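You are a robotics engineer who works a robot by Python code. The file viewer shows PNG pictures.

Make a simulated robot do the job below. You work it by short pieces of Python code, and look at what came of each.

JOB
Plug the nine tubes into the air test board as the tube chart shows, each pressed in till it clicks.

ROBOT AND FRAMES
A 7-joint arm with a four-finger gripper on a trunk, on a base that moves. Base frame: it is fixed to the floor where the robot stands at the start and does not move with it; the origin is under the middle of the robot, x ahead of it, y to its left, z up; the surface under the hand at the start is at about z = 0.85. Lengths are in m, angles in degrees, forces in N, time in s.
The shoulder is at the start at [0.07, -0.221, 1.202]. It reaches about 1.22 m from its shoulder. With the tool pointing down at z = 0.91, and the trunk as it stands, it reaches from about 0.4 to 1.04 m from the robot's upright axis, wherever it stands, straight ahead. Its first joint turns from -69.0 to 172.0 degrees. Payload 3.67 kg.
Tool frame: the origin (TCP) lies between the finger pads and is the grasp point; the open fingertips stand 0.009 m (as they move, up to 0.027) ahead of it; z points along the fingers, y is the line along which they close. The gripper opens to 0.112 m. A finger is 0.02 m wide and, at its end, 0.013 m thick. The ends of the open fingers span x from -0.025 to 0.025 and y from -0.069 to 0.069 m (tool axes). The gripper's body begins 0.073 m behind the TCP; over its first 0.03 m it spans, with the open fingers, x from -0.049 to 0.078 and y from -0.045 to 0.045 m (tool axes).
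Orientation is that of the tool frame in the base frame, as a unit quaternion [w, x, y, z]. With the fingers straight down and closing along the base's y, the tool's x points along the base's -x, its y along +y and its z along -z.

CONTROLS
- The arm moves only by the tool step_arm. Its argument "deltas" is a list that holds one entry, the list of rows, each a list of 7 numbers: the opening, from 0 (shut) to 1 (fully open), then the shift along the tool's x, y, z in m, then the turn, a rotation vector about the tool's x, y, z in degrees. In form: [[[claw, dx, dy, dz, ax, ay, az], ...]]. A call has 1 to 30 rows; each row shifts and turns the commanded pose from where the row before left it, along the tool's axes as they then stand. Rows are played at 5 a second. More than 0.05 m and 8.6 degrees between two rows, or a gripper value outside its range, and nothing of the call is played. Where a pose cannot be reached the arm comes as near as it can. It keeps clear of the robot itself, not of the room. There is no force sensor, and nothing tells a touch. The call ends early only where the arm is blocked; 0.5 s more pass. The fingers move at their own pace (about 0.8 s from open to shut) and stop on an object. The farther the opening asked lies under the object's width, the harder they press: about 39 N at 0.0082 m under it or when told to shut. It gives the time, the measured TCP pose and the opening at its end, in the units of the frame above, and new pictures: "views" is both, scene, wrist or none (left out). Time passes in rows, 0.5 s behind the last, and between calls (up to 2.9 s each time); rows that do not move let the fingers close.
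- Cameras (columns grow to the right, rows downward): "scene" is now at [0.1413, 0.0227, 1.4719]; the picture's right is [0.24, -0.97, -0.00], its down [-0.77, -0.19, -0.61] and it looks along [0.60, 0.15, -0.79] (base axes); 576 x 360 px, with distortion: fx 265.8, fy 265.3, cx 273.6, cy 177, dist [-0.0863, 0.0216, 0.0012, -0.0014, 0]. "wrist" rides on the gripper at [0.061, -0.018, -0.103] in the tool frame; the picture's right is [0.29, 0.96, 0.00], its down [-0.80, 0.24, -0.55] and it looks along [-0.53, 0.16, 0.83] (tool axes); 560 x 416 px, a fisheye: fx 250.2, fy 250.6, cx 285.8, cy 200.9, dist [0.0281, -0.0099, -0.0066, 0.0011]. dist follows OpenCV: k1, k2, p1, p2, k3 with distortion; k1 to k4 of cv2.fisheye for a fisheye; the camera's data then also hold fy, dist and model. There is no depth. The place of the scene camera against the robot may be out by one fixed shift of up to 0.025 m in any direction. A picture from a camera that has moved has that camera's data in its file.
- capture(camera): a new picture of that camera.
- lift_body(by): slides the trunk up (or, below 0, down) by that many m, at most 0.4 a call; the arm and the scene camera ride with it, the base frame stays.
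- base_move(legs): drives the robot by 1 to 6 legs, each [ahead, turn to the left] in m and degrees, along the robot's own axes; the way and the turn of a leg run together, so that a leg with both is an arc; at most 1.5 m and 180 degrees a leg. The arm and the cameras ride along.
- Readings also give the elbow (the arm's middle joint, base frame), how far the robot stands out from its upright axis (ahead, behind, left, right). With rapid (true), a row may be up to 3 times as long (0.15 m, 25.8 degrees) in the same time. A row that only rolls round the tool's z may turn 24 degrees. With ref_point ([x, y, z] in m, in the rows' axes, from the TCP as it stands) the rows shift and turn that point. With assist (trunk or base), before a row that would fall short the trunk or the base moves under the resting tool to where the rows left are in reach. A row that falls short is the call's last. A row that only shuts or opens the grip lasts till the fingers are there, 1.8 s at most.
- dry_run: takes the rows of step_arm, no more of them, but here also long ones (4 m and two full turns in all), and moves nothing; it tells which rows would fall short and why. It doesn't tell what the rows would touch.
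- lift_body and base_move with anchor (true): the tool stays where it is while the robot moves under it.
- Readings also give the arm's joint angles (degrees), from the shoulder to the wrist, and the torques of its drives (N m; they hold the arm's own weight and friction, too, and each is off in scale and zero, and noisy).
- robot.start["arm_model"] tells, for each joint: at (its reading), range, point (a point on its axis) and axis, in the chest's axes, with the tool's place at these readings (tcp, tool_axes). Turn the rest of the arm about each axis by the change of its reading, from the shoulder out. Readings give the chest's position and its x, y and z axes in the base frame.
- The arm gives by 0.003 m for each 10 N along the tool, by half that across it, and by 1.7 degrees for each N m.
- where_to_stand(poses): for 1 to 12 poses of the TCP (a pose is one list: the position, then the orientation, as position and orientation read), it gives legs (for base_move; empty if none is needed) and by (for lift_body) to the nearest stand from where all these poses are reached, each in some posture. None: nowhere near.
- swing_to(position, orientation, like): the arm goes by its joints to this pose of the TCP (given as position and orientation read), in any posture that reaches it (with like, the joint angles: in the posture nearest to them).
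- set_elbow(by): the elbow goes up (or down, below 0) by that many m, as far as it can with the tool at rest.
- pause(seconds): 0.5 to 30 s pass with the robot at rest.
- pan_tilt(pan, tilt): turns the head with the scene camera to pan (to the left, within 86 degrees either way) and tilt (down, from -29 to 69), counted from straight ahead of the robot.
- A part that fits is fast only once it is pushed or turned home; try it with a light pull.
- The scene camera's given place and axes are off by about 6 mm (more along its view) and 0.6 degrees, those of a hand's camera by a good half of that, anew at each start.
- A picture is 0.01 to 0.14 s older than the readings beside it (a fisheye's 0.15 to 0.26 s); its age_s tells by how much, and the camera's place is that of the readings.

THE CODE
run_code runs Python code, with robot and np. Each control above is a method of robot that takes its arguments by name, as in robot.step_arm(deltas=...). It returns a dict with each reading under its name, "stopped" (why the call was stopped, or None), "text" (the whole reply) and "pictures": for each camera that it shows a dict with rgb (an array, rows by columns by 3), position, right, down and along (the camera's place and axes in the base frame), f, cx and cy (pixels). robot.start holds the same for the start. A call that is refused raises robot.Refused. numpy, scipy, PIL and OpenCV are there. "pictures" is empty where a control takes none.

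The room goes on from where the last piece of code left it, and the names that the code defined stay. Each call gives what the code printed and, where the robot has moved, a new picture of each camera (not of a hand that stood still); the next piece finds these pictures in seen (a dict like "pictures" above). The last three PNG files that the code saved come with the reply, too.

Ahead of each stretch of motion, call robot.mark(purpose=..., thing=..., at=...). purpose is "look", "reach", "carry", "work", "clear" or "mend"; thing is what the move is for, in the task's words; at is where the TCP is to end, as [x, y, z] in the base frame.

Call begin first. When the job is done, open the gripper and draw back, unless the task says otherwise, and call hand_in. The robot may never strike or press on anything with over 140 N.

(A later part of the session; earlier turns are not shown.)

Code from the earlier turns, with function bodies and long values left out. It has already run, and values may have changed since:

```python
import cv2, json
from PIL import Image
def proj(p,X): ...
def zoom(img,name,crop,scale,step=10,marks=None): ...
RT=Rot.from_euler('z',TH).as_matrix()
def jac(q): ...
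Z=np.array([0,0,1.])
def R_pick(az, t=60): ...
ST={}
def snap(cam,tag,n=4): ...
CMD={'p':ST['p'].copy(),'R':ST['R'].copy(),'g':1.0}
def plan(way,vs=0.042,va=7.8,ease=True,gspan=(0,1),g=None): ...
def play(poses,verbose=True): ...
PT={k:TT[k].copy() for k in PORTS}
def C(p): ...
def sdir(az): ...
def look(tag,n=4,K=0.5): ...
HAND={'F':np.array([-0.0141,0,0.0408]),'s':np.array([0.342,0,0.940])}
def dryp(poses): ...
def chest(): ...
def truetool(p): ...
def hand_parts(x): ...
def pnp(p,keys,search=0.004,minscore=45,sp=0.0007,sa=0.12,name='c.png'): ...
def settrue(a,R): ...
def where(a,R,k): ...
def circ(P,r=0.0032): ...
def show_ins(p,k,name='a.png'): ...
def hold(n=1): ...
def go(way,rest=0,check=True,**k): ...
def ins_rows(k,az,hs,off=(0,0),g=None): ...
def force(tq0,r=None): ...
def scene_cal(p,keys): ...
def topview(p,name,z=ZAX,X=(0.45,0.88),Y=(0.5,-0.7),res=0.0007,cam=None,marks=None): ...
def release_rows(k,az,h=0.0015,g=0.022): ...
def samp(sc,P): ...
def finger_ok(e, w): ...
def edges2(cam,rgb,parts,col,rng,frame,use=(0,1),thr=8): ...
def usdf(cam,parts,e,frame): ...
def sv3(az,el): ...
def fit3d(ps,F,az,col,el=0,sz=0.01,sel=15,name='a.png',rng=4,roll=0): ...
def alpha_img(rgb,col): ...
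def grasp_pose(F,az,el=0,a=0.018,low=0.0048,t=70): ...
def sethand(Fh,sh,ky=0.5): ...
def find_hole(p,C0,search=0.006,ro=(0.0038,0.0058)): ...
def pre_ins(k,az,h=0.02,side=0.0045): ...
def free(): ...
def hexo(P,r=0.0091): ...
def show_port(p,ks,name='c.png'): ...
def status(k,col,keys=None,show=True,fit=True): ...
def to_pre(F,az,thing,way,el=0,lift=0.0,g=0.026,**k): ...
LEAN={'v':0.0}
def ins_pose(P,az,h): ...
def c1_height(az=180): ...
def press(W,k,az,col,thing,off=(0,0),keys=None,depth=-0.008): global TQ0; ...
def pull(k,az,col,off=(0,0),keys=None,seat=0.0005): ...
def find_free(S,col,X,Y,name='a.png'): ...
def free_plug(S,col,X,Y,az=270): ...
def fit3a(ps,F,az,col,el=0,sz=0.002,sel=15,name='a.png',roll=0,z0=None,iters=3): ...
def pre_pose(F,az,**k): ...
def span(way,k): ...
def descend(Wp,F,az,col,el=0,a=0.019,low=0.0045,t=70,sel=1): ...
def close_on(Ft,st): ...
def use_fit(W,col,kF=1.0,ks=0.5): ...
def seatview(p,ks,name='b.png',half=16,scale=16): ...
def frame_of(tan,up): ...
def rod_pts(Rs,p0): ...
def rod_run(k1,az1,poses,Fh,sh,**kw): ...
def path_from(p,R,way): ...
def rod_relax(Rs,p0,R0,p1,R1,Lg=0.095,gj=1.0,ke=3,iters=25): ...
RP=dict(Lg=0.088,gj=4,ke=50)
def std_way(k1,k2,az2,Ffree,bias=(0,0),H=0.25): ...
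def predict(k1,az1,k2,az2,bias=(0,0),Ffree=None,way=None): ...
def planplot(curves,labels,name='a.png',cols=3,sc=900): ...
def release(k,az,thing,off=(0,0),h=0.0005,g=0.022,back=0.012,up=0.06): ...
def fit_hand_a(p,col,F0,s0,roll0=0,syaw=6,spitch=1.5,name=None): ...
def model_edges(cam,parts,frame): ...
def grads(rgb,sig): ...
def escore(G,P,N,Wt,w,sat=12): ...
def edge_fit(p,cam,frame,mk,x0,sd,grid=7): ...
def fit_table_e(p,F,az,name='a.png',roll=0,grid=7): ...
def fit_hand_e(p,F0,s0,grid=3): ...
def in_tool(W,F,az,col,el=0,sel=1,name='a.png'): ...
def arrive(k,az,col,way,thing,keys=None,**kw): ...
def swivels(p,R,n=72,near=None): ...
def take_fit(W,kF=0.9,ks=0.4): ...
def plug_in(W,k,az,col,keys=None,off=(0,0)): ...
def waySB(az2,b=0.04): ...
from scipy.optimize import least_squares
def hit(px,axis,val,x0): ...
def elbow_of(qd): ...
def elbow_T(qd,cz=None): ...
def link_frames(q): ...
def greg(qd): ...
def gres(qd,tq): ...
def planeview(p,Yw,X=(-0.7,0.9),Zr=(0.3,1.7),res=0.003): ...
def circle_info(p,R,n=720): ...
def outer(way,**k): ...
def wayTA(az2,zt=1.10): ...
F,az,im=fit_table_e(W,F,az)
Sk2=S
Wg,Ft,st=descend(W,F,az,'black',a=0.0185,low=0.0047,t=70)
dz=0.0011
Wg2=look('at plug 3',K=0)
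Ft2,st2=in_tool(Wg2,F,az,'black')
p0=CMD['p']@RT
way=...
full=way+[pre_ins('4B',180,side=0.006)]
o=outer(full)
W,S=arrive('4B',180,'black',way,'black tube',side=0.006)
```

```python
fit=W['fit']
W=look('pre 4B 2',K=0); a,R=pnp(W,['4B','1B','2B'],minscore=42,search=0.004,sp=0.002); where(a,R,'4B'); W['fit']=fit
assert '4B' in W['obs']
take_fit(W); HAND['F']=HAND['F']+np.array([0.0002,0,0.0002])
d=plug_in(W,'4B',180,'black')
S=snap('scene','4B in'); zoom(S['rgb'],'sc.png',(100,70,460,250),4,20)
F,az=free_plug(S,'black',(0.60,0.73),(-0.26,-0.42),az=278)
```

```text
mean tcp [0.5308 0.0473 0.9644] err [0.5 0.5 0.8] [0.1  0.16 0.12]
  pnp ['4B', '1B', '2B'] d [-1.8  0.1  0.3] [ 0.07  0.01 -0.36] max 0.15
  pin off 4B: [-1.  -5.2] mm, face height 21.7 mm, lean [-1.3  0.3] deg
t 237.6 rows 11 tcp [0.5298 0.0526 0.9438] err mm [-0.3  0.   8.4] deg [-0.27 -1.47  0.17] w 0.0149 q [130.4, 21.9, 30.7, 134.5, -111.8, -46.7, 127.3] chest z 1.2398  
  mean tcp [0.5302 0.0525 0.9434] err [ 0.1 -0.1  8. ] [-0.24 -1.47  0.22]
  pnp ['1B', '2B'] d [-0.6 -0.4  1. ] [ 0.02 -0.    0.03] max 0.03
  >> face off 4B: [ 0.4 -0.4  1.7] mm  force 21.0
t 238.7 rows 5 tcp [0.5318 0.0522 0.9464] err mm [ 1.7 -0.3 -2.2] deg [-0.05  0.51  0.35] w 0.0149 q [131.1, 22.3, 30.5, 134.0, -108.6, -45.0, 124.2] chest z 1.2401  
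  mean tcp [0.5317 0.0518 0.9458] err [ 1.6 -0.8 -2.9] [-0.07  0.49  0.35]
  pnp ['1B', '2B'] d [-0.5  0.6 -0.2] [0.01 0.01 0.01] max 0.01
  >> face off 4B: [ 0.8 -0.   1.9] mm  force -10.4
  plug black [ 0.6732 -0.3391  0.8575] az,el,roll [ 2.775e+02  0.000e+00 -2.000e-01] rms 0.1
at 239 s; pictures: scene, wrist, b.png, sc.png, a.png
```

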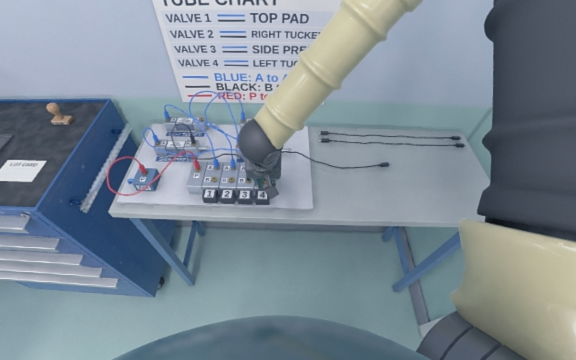

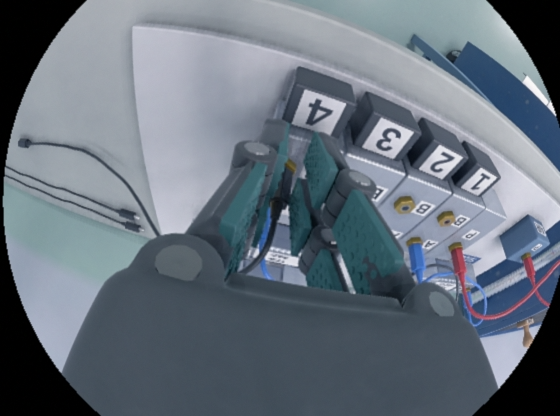

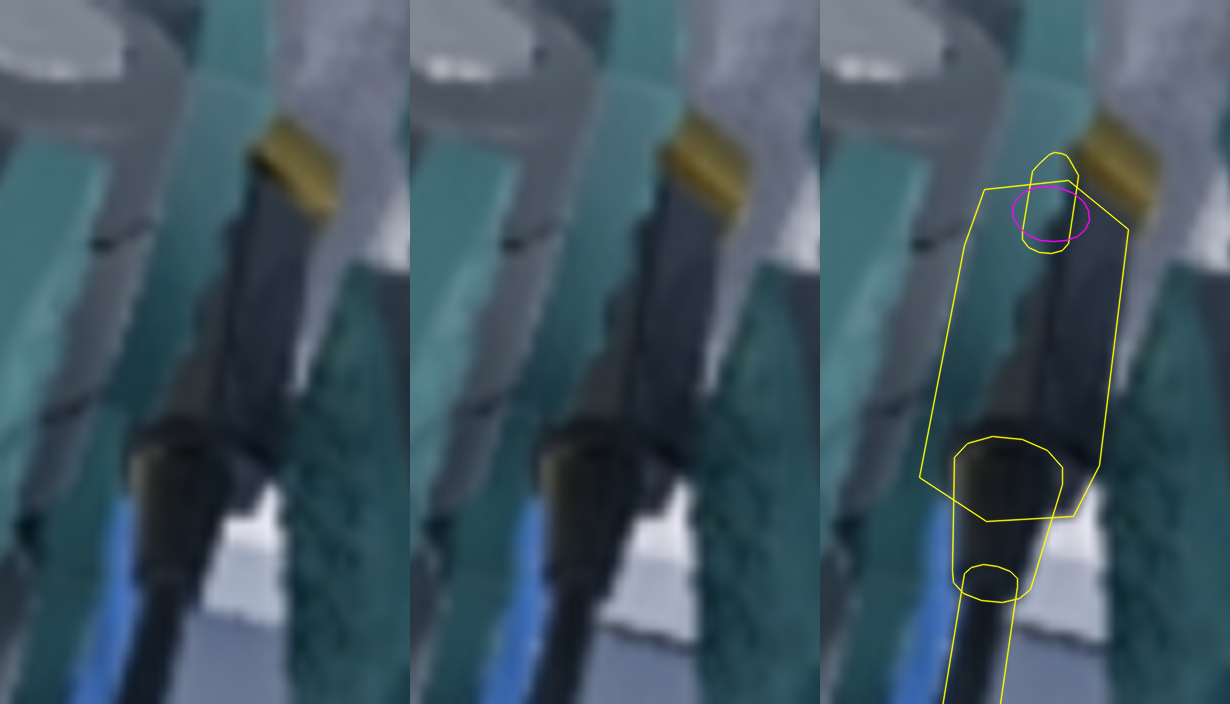

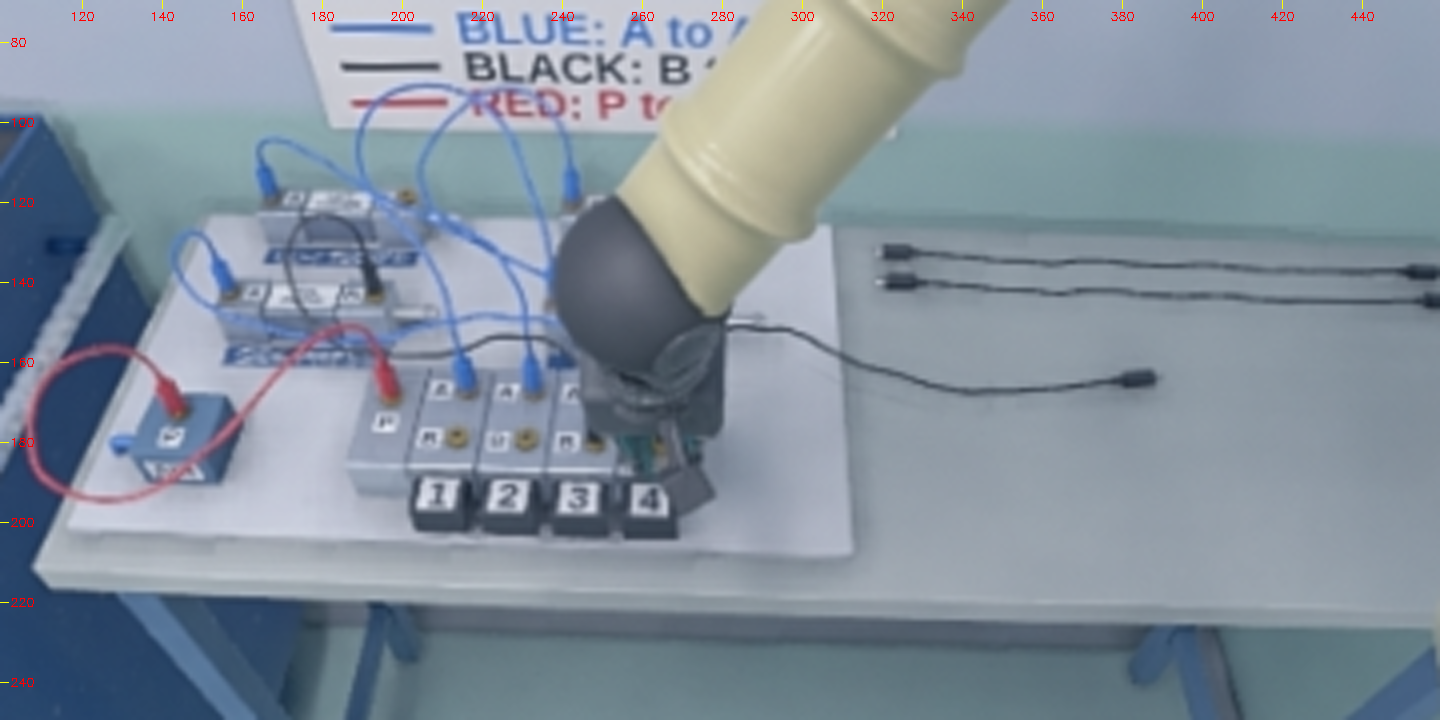

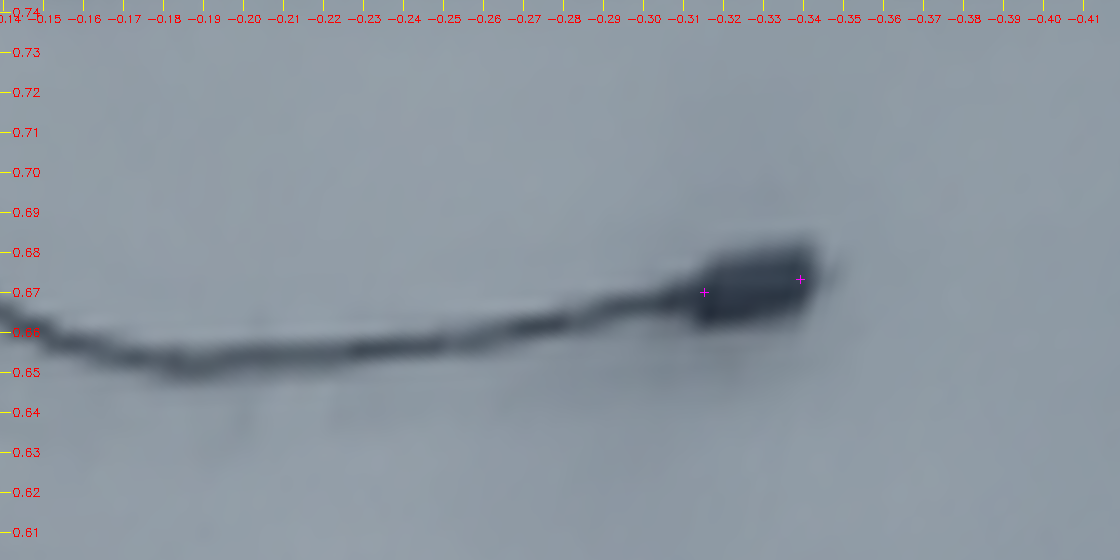

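```python
Sx=S
def trace3d(S,k1,k2,pts,L=0.45,n=24,bulge=(0,0,0.1)):
    cam=C(S); U=np.array(pts)/4+np.array([100,70])-0.375
    s=np.r_[0,np.cumsum(np.linalg.norm(np.diff(U,axis=0),axis=1))]; Ud=np.c_[[np.interp(np.linspace(0,s[-1],200),s,U[:,i]) for i in range(2)]].T
    A=PT[k1]+0.034*Z; B=PT[k2]+0.034*Z; u=np.linspace(0,1,n+1)[:,None]
    P0=A+(B-A)*u+np.sin(np.pi*u)*np.array(bulge); dl=L/n
    def f(x):
        P=np.r_[A[None],x.reshape(-1,3),B[None]]; uv=proj(cam,P@RT.T)
        ud=np.c_[[np.interp(np.linspace(0,n,150),np.arange(n+1),uv[:,i]) for i in range(2)]].T
        D=np.linalg.norm(ud[:,None]-Ud[None],axis=2)
        Pe=np.r_[(A-dl*Z)[None],P,(B-dl*Z)[None]]
        return np.r_[D.min(1)[::4]*0.7,D.min(0)[::6]*0.7,(np.linalg.norm(np.diff(P,axis=0),axis=1)-dl)/0.0004,(np.diff(Pe,2,axis=0)/dl).ravel()*5]
    r=least_squares(f,P0[1:-1].ravel(),x_scale=0.01,max_nfev=150); P=np.r_[A[None],r.x.reshape(-1,3),B[None]]
    return P,r.cost
LOOP={}
pts=[(463,357),(452,290),(430,240),(400,215),(370,185),(358,150),(368,112),(395,91),(425,85),(460,91),(495,118),(520,170),(540,230),(552,270)]
for b in [(0.07,0.12,0.08),(0.02,0.08,0.16),(0.12,0.14,0.03)]:
    P,cst=trace3d(Sx,'1A','TA',pts,bulge=b); print(round(cst,1),P[::3].round(3).tolist())
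    if 'best' not in LOOP or cst<LOOP['best']: LOOP['best']=cst; LOOP['1A']=P
pts=[(531,355),(528,305),(510,268),(470,238),(435,215),(420,175),(430,135),(465,100),(505,87),(540,93),(562,120),(570,168)]
P,cst=trace3d(Sx,'2A','RA',pts,bulge=(0.05,0.1,0.05)); LOOP['2A']=P; print('2A',round(cst,1),P[::3].round(3).tolist())
pts=[(667,360),(645,325),(600,297),(540,270),(470,237),(410,208),(350,175),(300,148),(272,140),(260,152),(263,168)]
P,cst=trace3d(Sk2,'4A','LA',pts,bulge=(0,0,0.03)); LOOP['4A']=P; print('4A',round(cst,1),P[::3].round(3).tolist())
LOOP.pop('best')
planplot([[(LOOP['1A'],(0,0,255)),(LOOP['2A'],(0,140,255)),(LOOP['4A'],(0,0,140))]],['now'],cols=1,sc=1700)
```

```text
95.4 [[0.602, 0.201, 0.942], [0.596, 0.218, 0.993], [0.61, 0.237, 1.042], [0.638, 0.272, 1.074], [0.692, 0.272, 1.083], [0.73, 0.236, 1.069], [0.726, 0.197, 1.031], [0.701, 0.178, 0.984], [0.7, 0.146, 0.942]]
97.4 [[0.602, 0.201, 0.942], [0.603, 0.221, 0.992], [0.616, 0.242, 1.042], [0.643, 0.273, 1.077], [0.697, 0.268, 1.084], [0.738, 0.237, 1.064], [0.735, 0.199, 1.026], [0.705, 0.18, 0.982], [0.7, 0.146, 0.942]]
94.4 [[0.602, 0.201, 0.942], [0.591, 0.216, 0.992], [0.603, 0.231, 1.044], [0.629, 0.268, 1.075], [0.681, 0.268, 1.09], [0.718, 0.23, 1.077], [0.718, 0.194, 1.035], [0.698, 0.178, 0.985], [0.7, 0.146, 0.942]]
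2A 76.8 [[0.602, 0.151, 0.942], [0.596, 0.168, 0.993], [0.606, 0.199, 1.037], [0.643, 0.236, 1.047], [0.697, 0.249, 1.038], [0.752, 0.243, 1.03], [0.799, 0.215, 1.022], [0.819, 0.178, 0.988], [0.819, 0.146, 0.942]]
4A 71.5 [[0.602, 0.052, 0.942], [0.612, 0.1, 0.966], [0.638, 0.149, 0.973], [0.665, 0.199, 0.974], [0.695, 0.246, 0.972], [0.727, 0.293, 0.968], [0.757, 0.34, 0.971], [0.786, 0.388, 0.972], [0.819, 0.414, 0.942]]
at 239 s; pictures: a.png
```

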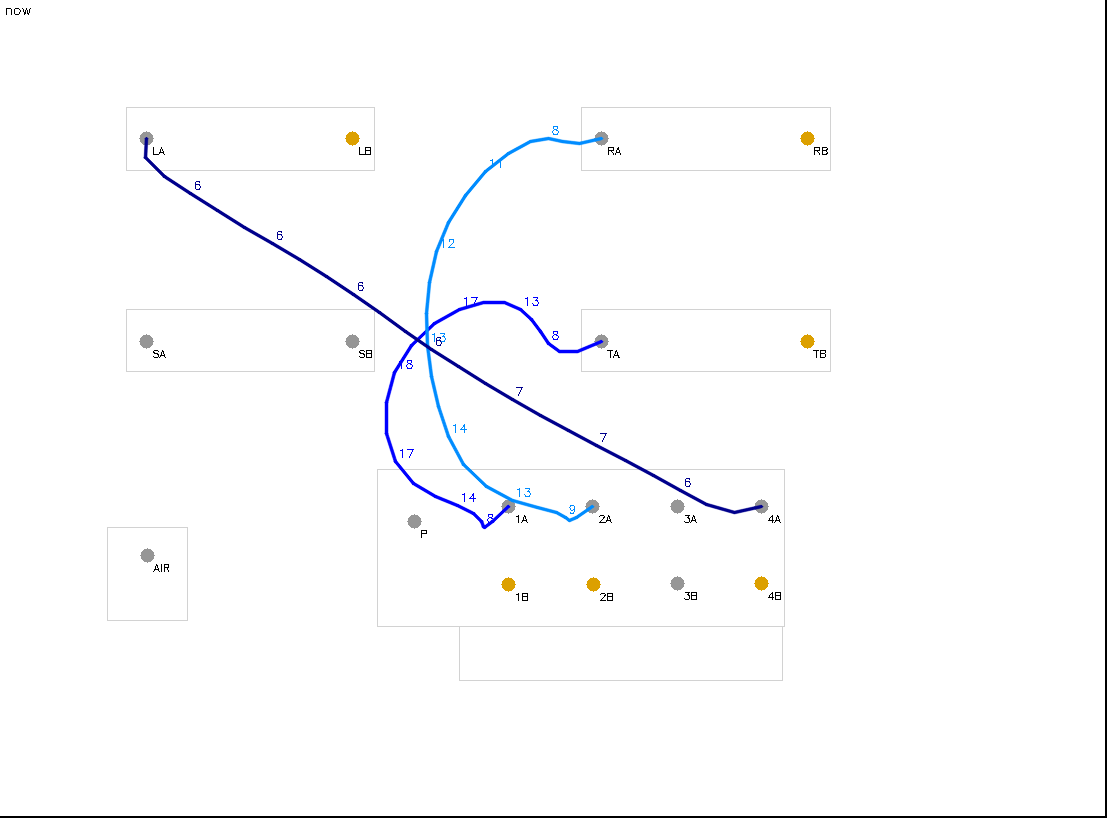

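```python
F=F+np.array([0.002,-0.002,0]); az=279
w0=release('4B',180,'black tube',h=0.0015,back=0.012,up=0.06)
way=[w0,(np.array([0.53,0.02,1.035]),R_pick(190,-9)),(np.array([0.59,-0.11,1.05]),R_pick(236,24)),(np.array([0.65,-0.235,0.98]),R_pick(az-9,56))]
c,Rc=chest(); o=outer(way+[pre_pose(F,az,t=68)]); print(o[:,0].min(),len(o)); assert o[:,0].min()>-0.665
W,S=to_pre(F,az,'black tube',way,t=68,a=0.0185,low=0.0048)
F,az,im=fit_table_e(W,F,az)
zoom(S['rgb'],'sc.png',(100,70,460,250),4,20)
```

```text
t 239.5 rows 1 tcp [0.5316 0.0519 0.9461] err mm [ 1.5 -0.6  1.2] deg [-0.05  0.03  0.38] w 0.0218 q [131.0, 22.3, 30.5, 134.2, -109.6, -45.4, 124.9] chest z 1.2403  
-0.5124101650650905 20
t 244.5 rows 22 tcp [ 0.6668 -0.2782  0.9143] err mm [-0.7  1.4  1.1] deg [-0.13 -0.23  0.38] w 0.0257 q [118.4, 25.4, 12.4, 112.3, -98.1, -90.1, -8.7] chest z 1.2406  
  mean tcp [ 0.6679 -0.279   0.9144] err [0.5 0.5 1.2] [-0.16 -0.24  0.36]
  plug(e) [ 0.6764 -0.3425] az,roll [278.2   0.3] score 83.7
at 245 s; pictures: scene, wrist, a.png, sc.png
```

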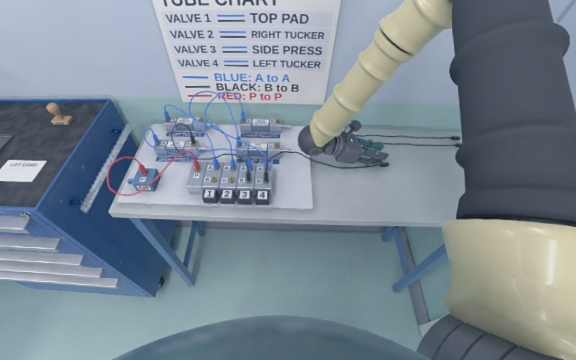

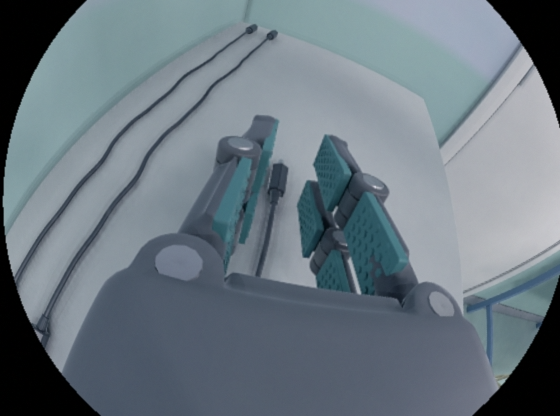

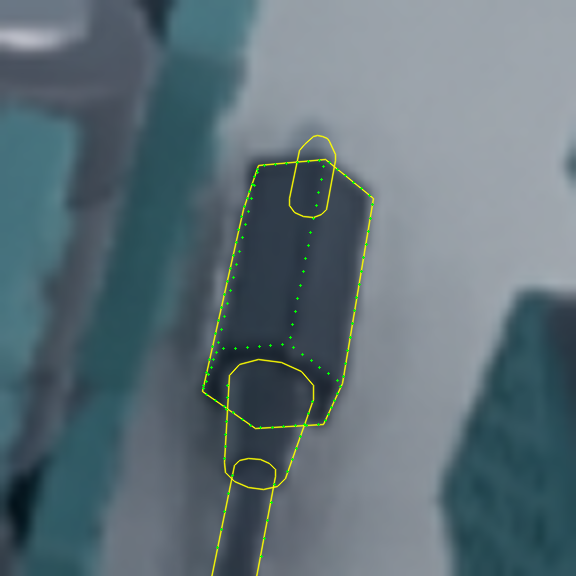

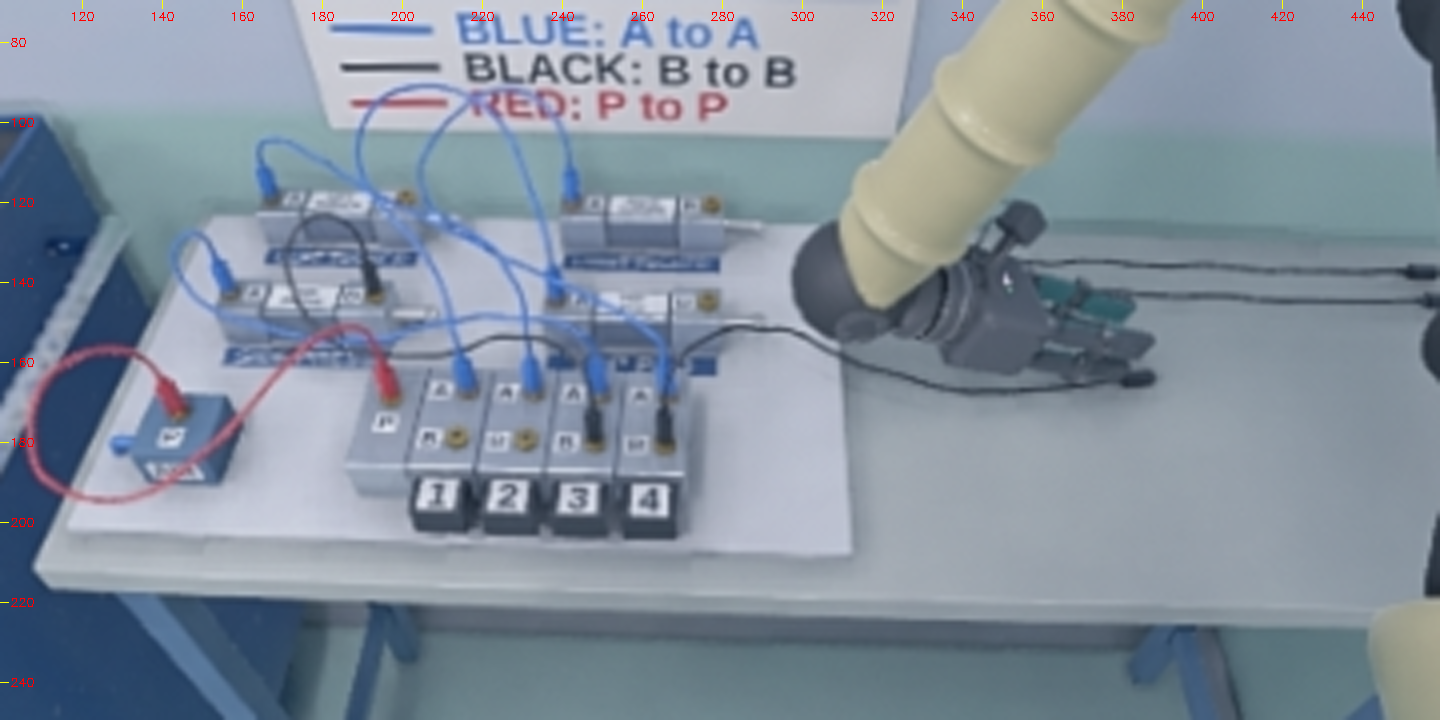

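```python
Wg,Ft,st=descend(W,F,az,'black',a=0.0185,low=0.0049,t=68)
```

```text
t 245.8 rows 6 tcp [ 0.6705 -0.3101  0.8857] err mm [-1.  -1.4 -0.2] deg [-0.19 -0.09 -0.19] w 0.022 q [115.8, 27.0, 10.7, 110.0, -99.8, -88.3, -8.2] chest z 1.2418  
  mean tcp [ 0.6719 -0.3098  0.885 ] err [ 0.4 -1.1 -0.9] [-0.21 -0.14 -0.2 ]
  plug(e) [ 0.6764 -0.3418] az,roll [277.    2.1] score 75.9
  F in tool [-0.0137 -0.      0.0412] s [0.371 0.019 0.929] C0 z 0.8522
at 246 s; pictures: scene, wrist, g.png
```

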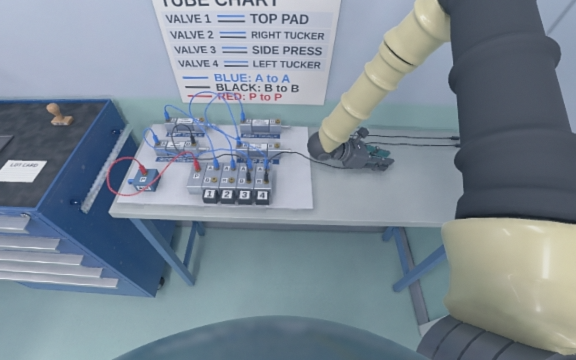

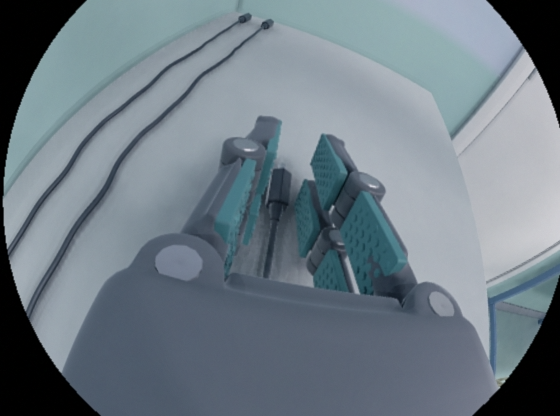

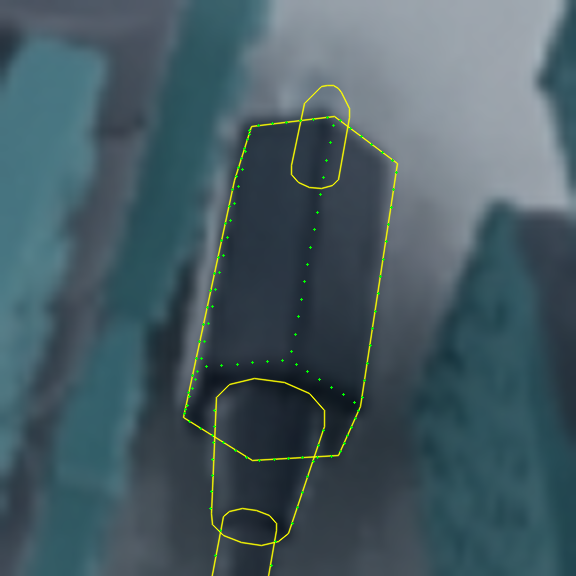

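```python
close_on(Ft,st); p0=CMD['p']@RT; LEAN['v']=1.0; print(c1_height())
HB=[((-0.025,0.025),(-0.022,0.022),(-0.02,0.027)),((-0.027,0.027),(-0.034,0.034),(-0.073,-0.02)),((-0.049,0.049),(-0.045,0.045),(-0.145,-0.073)),
    ((0.04,0.08),(-0.036,0.0),(-0.125,-0.088)),((-0.07,-0.04),(-0.025,0.025),(-0.14,-0.085)),((-0.04,0.04),(-0.04,0.04),(-0.19,-0.145))]
def hand_clear(p,R,P):
    q=(P-p)@R; d=[np.linalg.norm(np.maximum(0,np.maximum(np.array(b)[:,0]-q,q-np.array(b)[:,1])),axis=1).min() for b in HB]
    d.append(np.linalg.norm(q-[0,0,-0.2215],axis=1).min()-0.055); d.append(np.linalg.norm(q-(HAND['F']+0.005*HAND['s']),axis=1).min()-0.006); return min(d),int(np.argmin(d))
def hand_xmax(p,R):
    cs=np.array([[x,y,z] for b in HB for x in b[0] for y in b[1] for z in b[2]]); return max((p+cs@R.T)[:,0].max(),(p-0.2215*R[:,2])[0]+0.055)
def dense(P): return np.c_[[np.interp(np.linspace(0,len(P)-1,150),np.arange(len(P)),P[:,i]) for i in range(3)]].T
for b,nm in [((0.12,0.16,0.0),'1A'),((0.1,0.12,0.0),'2A')]: pass
LOOP['2Alow']=np.array([[0.602,0.151,0.942],[0.62,0.16,0.985],[0.68,0.19,0.975],[0.75,0.24,0.965],[0.81,0.26,0.975],[0.84,0.21,1.0],[0.825,0.16,0.98],[0.819,0.146,0.942]])
LOOP['1Alow']=np.array([[0.602,0.201,0.942],[0.615,0.22,0.995],[0.67,0.27,1.01],[0.73,0.30,1.02],[0.77,0.27,1.035],[0.755,0.21,1.035],[0.71,0.16,0.99],[0.7,0.146,0.942]])
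def check(way):
    pl=plan(way); out={}
    for nm,P in LOOP.items():
        ds=[hand_clear(p@RT,RT.T@R,dense(P)) for g,p,R in pl]; i=int(np.argmin([d[0] for d in ds])); out[nm]=(round(ds[i][0]*1e3),'part',ds[i][1],'row',i)
    print('   rows',len(pl),'xmax %.3f'%max(hand_xmax(p@RT,RT.T@R) for g,p,R in pl),out)
def wayLB(az2):
    return [(p0+np.array([0.0,0.012,0.035]),R_pick(az-1,60)),(np.array([0.675,-0.19,1.05]),R_pick(258,32)),(np.array([0.735,0.02,1.16]),R_pick(208,0)),
            (np.array([0.785,0.235,1.14]),R_pick(az2+18,-18)),(PT['LB']+np.array([0,0.003,0.135])+0.027*sdir(az2),R_pick(az2,-21))]
c,Rc=chest(); cur=[];lab=[]
for az2 in [120,135,150]:
    way=wayLB(az2); full=way+[pre_ins('LB',az2,side=0.0065),ins_pose(PT['LB'],az2,0)]
    print(az2,dryp(plan(full))[:200],span(full,'4B').max()); check(full)
    o=rod_run('4B',180,path_from(p0,RT.T@CMD['R'],way+[ins_pose(PT['LB'],az2,0)]),HAND['F'],HAND['s'],**RP); n=len(o)
    cur.append([(o[-1],(0,0,0)),(o[int(n*0.55)],(200,150,150)),(o[int(n*0.7)],(150,150,220)),(o[int(n*0.85)],(0,160,0))]); lab.append('az2 %d'%(az2))
planplot(cur,lab,cols=3,sc=850)
```

```text
t 246.5 rows 1 tcp [ 0.6701 -0.31    0.8861] err mm [-1.5 -1.4  0.2] deg [-0.19 -0.09 -0.19] w 0.0152 q [115.8, 27.0, 10.7, 110.1, -99.8, -88.3, -8.2] chest z 1.2418  
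[-41.10382191   0.1         -0.47909286]
120 every row is in reach 0.377
   rows 29 xmax 0.854 {'1A': (51, 'part', 0, 'row', 22), '2A': (39, 'part', 2, 'row', 27), '4A': (2, 'part', 1, 'row', 28), '2Alow': (23, 'part', 0, 'row', 26), '1Alow': (10, 'part', 2, 'row', 28)}
135 every row is in reach 0.377
   rows 27 xmax 0.845 {'1A': (52, 'part', 0, 'row', 20), '2A': (32, 'part', 2, 'row', 25), '4A': (4, 'part', 1, 'row', 26), '2Alow': (18, 'part', 0, 'row', 24), '1Alow': (6, 'part', 2, 'row', 26)}
150 every row is in reach 0.378
   rows 26 xmax 0.838 {'1A': (39, 'part', 2, 'row', 24), '2A': (26, 'part', 2, 'row', 24), '4A': (8, 'part', 1, 'row', 25), '2Alow': (13, 'part', 1, 'row', 25), '1Alow': (0, 'part', 1, 'row', 24)}
at 247 s; pictures: scene, wrist, a.png
```

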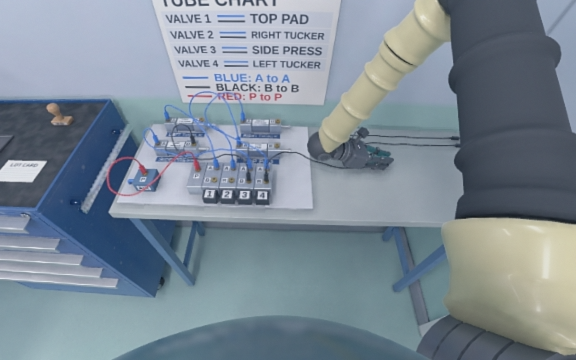

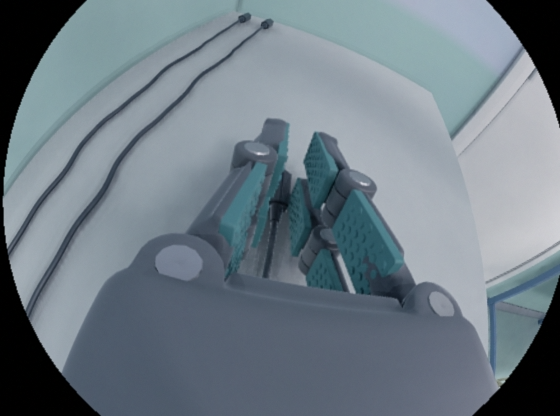

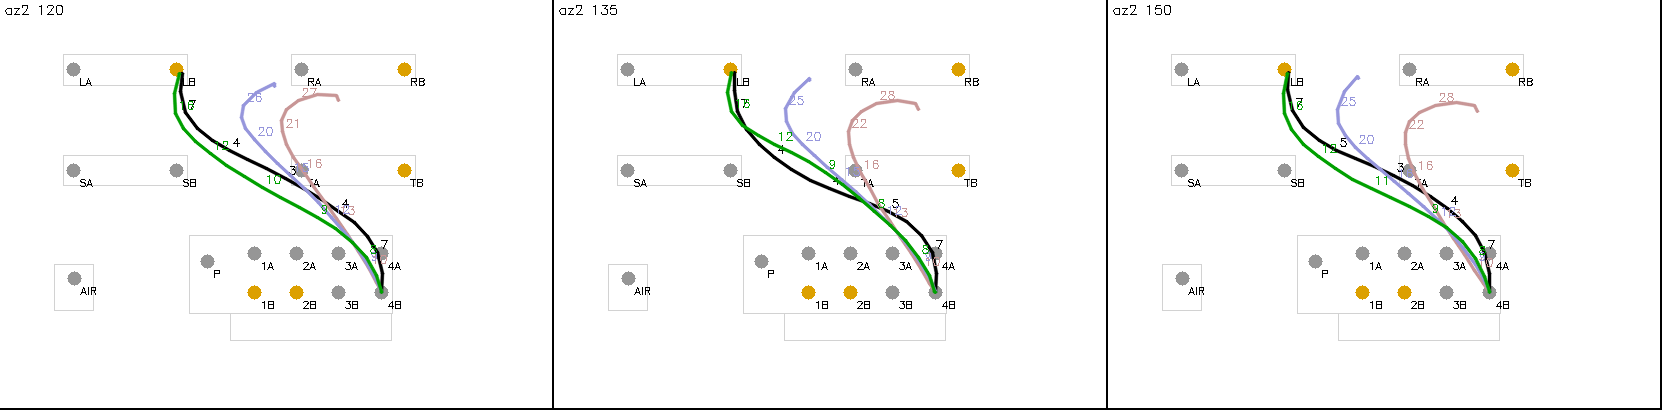

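```python
az2=133; way=wayLB(az2)
W,S=arrive('LB',az2,'black',way,'black tube',keys=['LB','1B','2B','TB','RB'],side=0.0068)
```

```text
t 252.5 rows 29 tcp [0.7967 0.308  0.9612] err mm [ 1.5 -0.7 -0.8] deg [ 0.06 -0.08 -0.07] w 0.0197 q [117.3, -11.3, 23.1, 68.5, -44.9, -56.7, 113.0] chest z 1.2392  
  mean tcp [0.7972 0.3083 0.9605] err [ 2.1 -0.3 -1.5] [ 0.04 -0.06 -0.1 ]
  no ports seen
  pin off LB: [-3.  -4.9] mm, face height 18.5 mm, lean [-0.6  0.8] deg
  in hand(e) F [-0.0148 -0.0011  0.0407] pitch,yaw,roll [21.9 -2.7 -0.6] tip [-0.0114 -0.0015  0.0491] score 60.6
at 253 s; pictures: scene, wrist, a.png, c.png, sc.png
```

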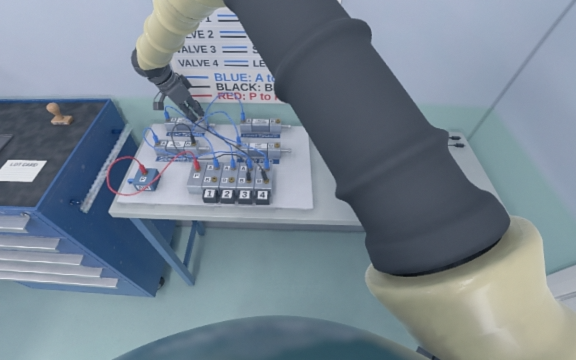

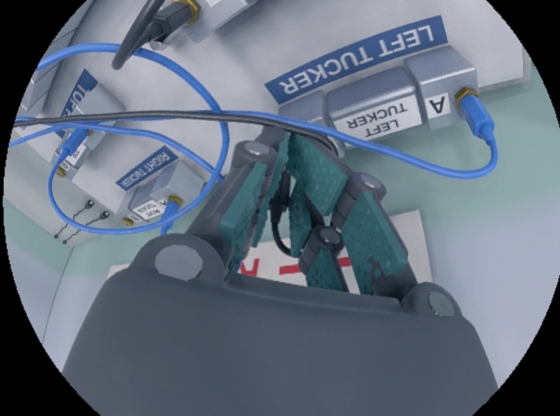

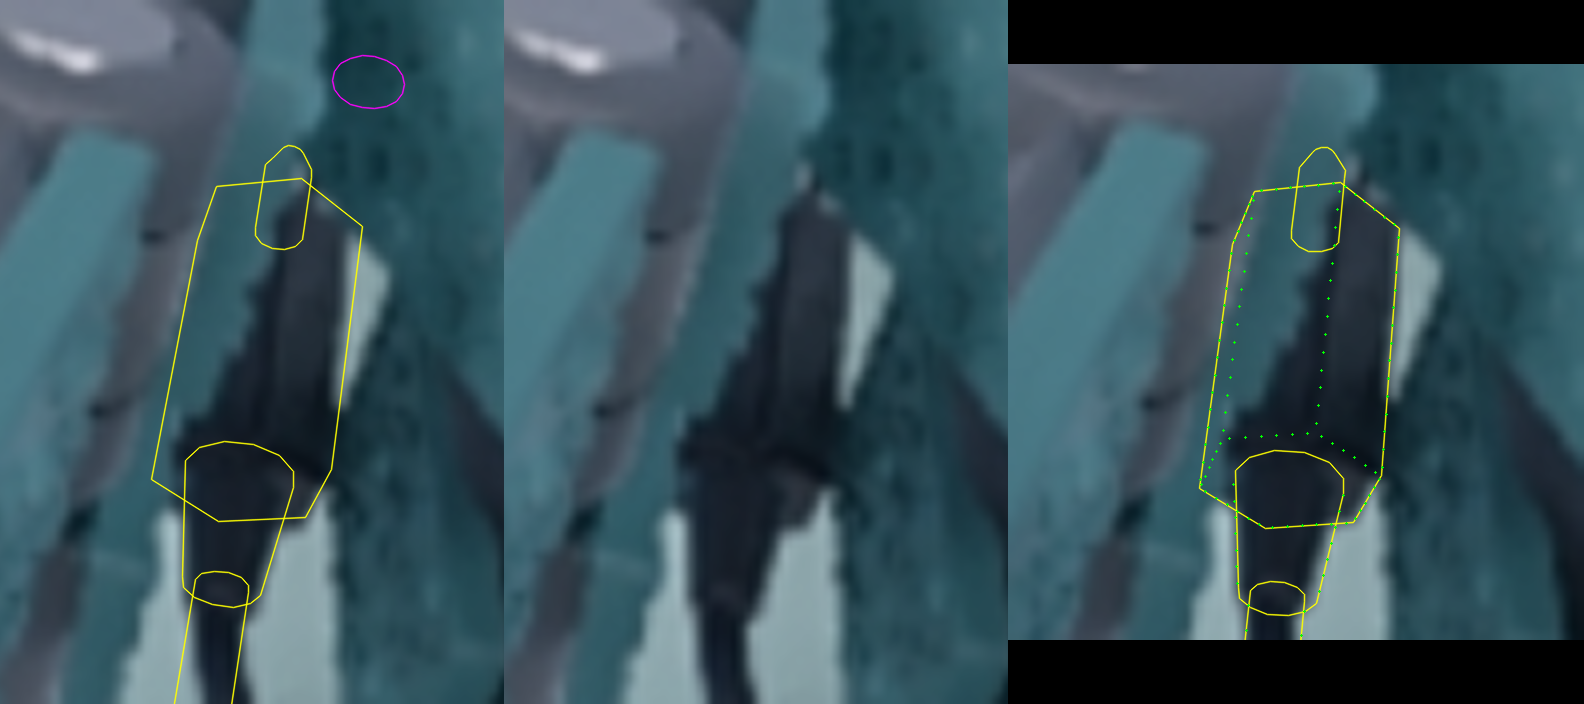

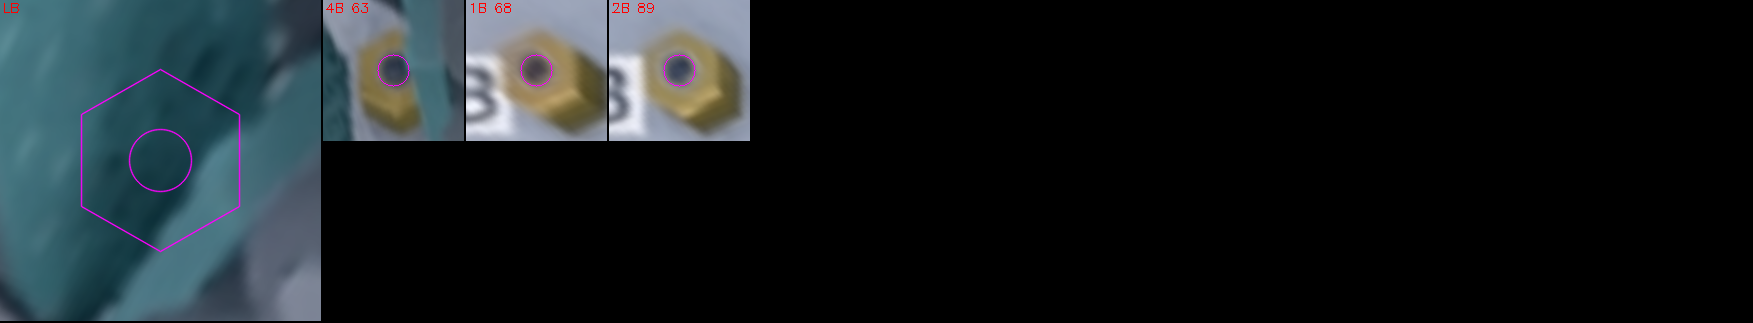

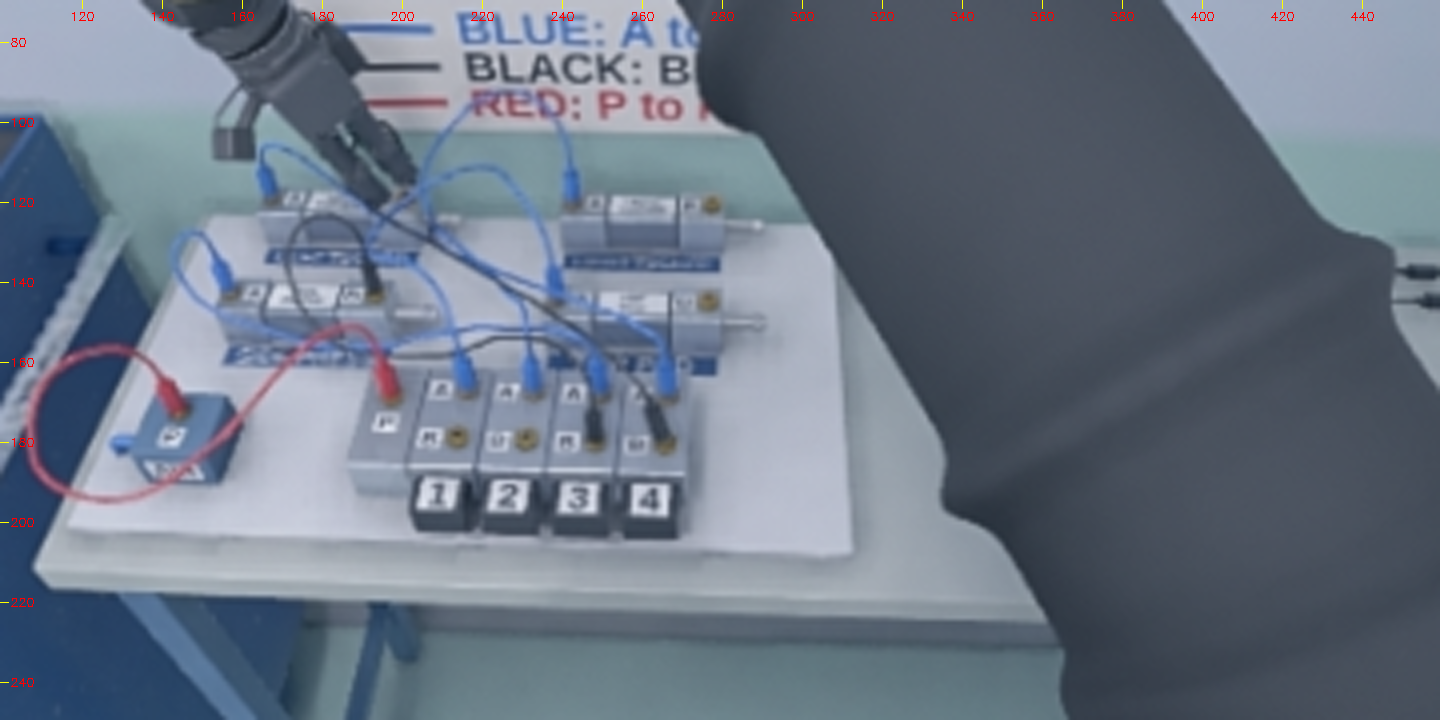

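```python
r=ST['r']; res=gres(r['joint angles'],r['joint torques']); print('torque residual',res.round(1),r['joint torques'])
p_,R_,J,_=jac(np.radians(r['joint angles'])); c,Rc=chest(); JT=(RT.T@Rc@J[:3])[:,:4]
print('force on hand (bench)',(-np.linalg.lstsq(JT.T,res,rcond=None)[0]).round(1))
Wt=snap('wrist','wrapped',8); St=snap('scene','wrapped',10)
Image.fromarray(cv2.resize(Wt['rgb'][20:330,0:520],None,fx=3,fy=3,interpolation=cv2.INTER_CUBIC)).save('b.png')
zoom(St['rgb'],'sc.png',(170,90,290,200),11,10)
```

```text
torque residual [-0.1 -0.1  1.3 -1. ] [52.24, 7.07, 5.14, -14.39, -0.57, 0.37, 0.17]
force on hand (bench) [-2.  -2.7  0.9]
at 253 s; pictures: b.png, sc.png
```

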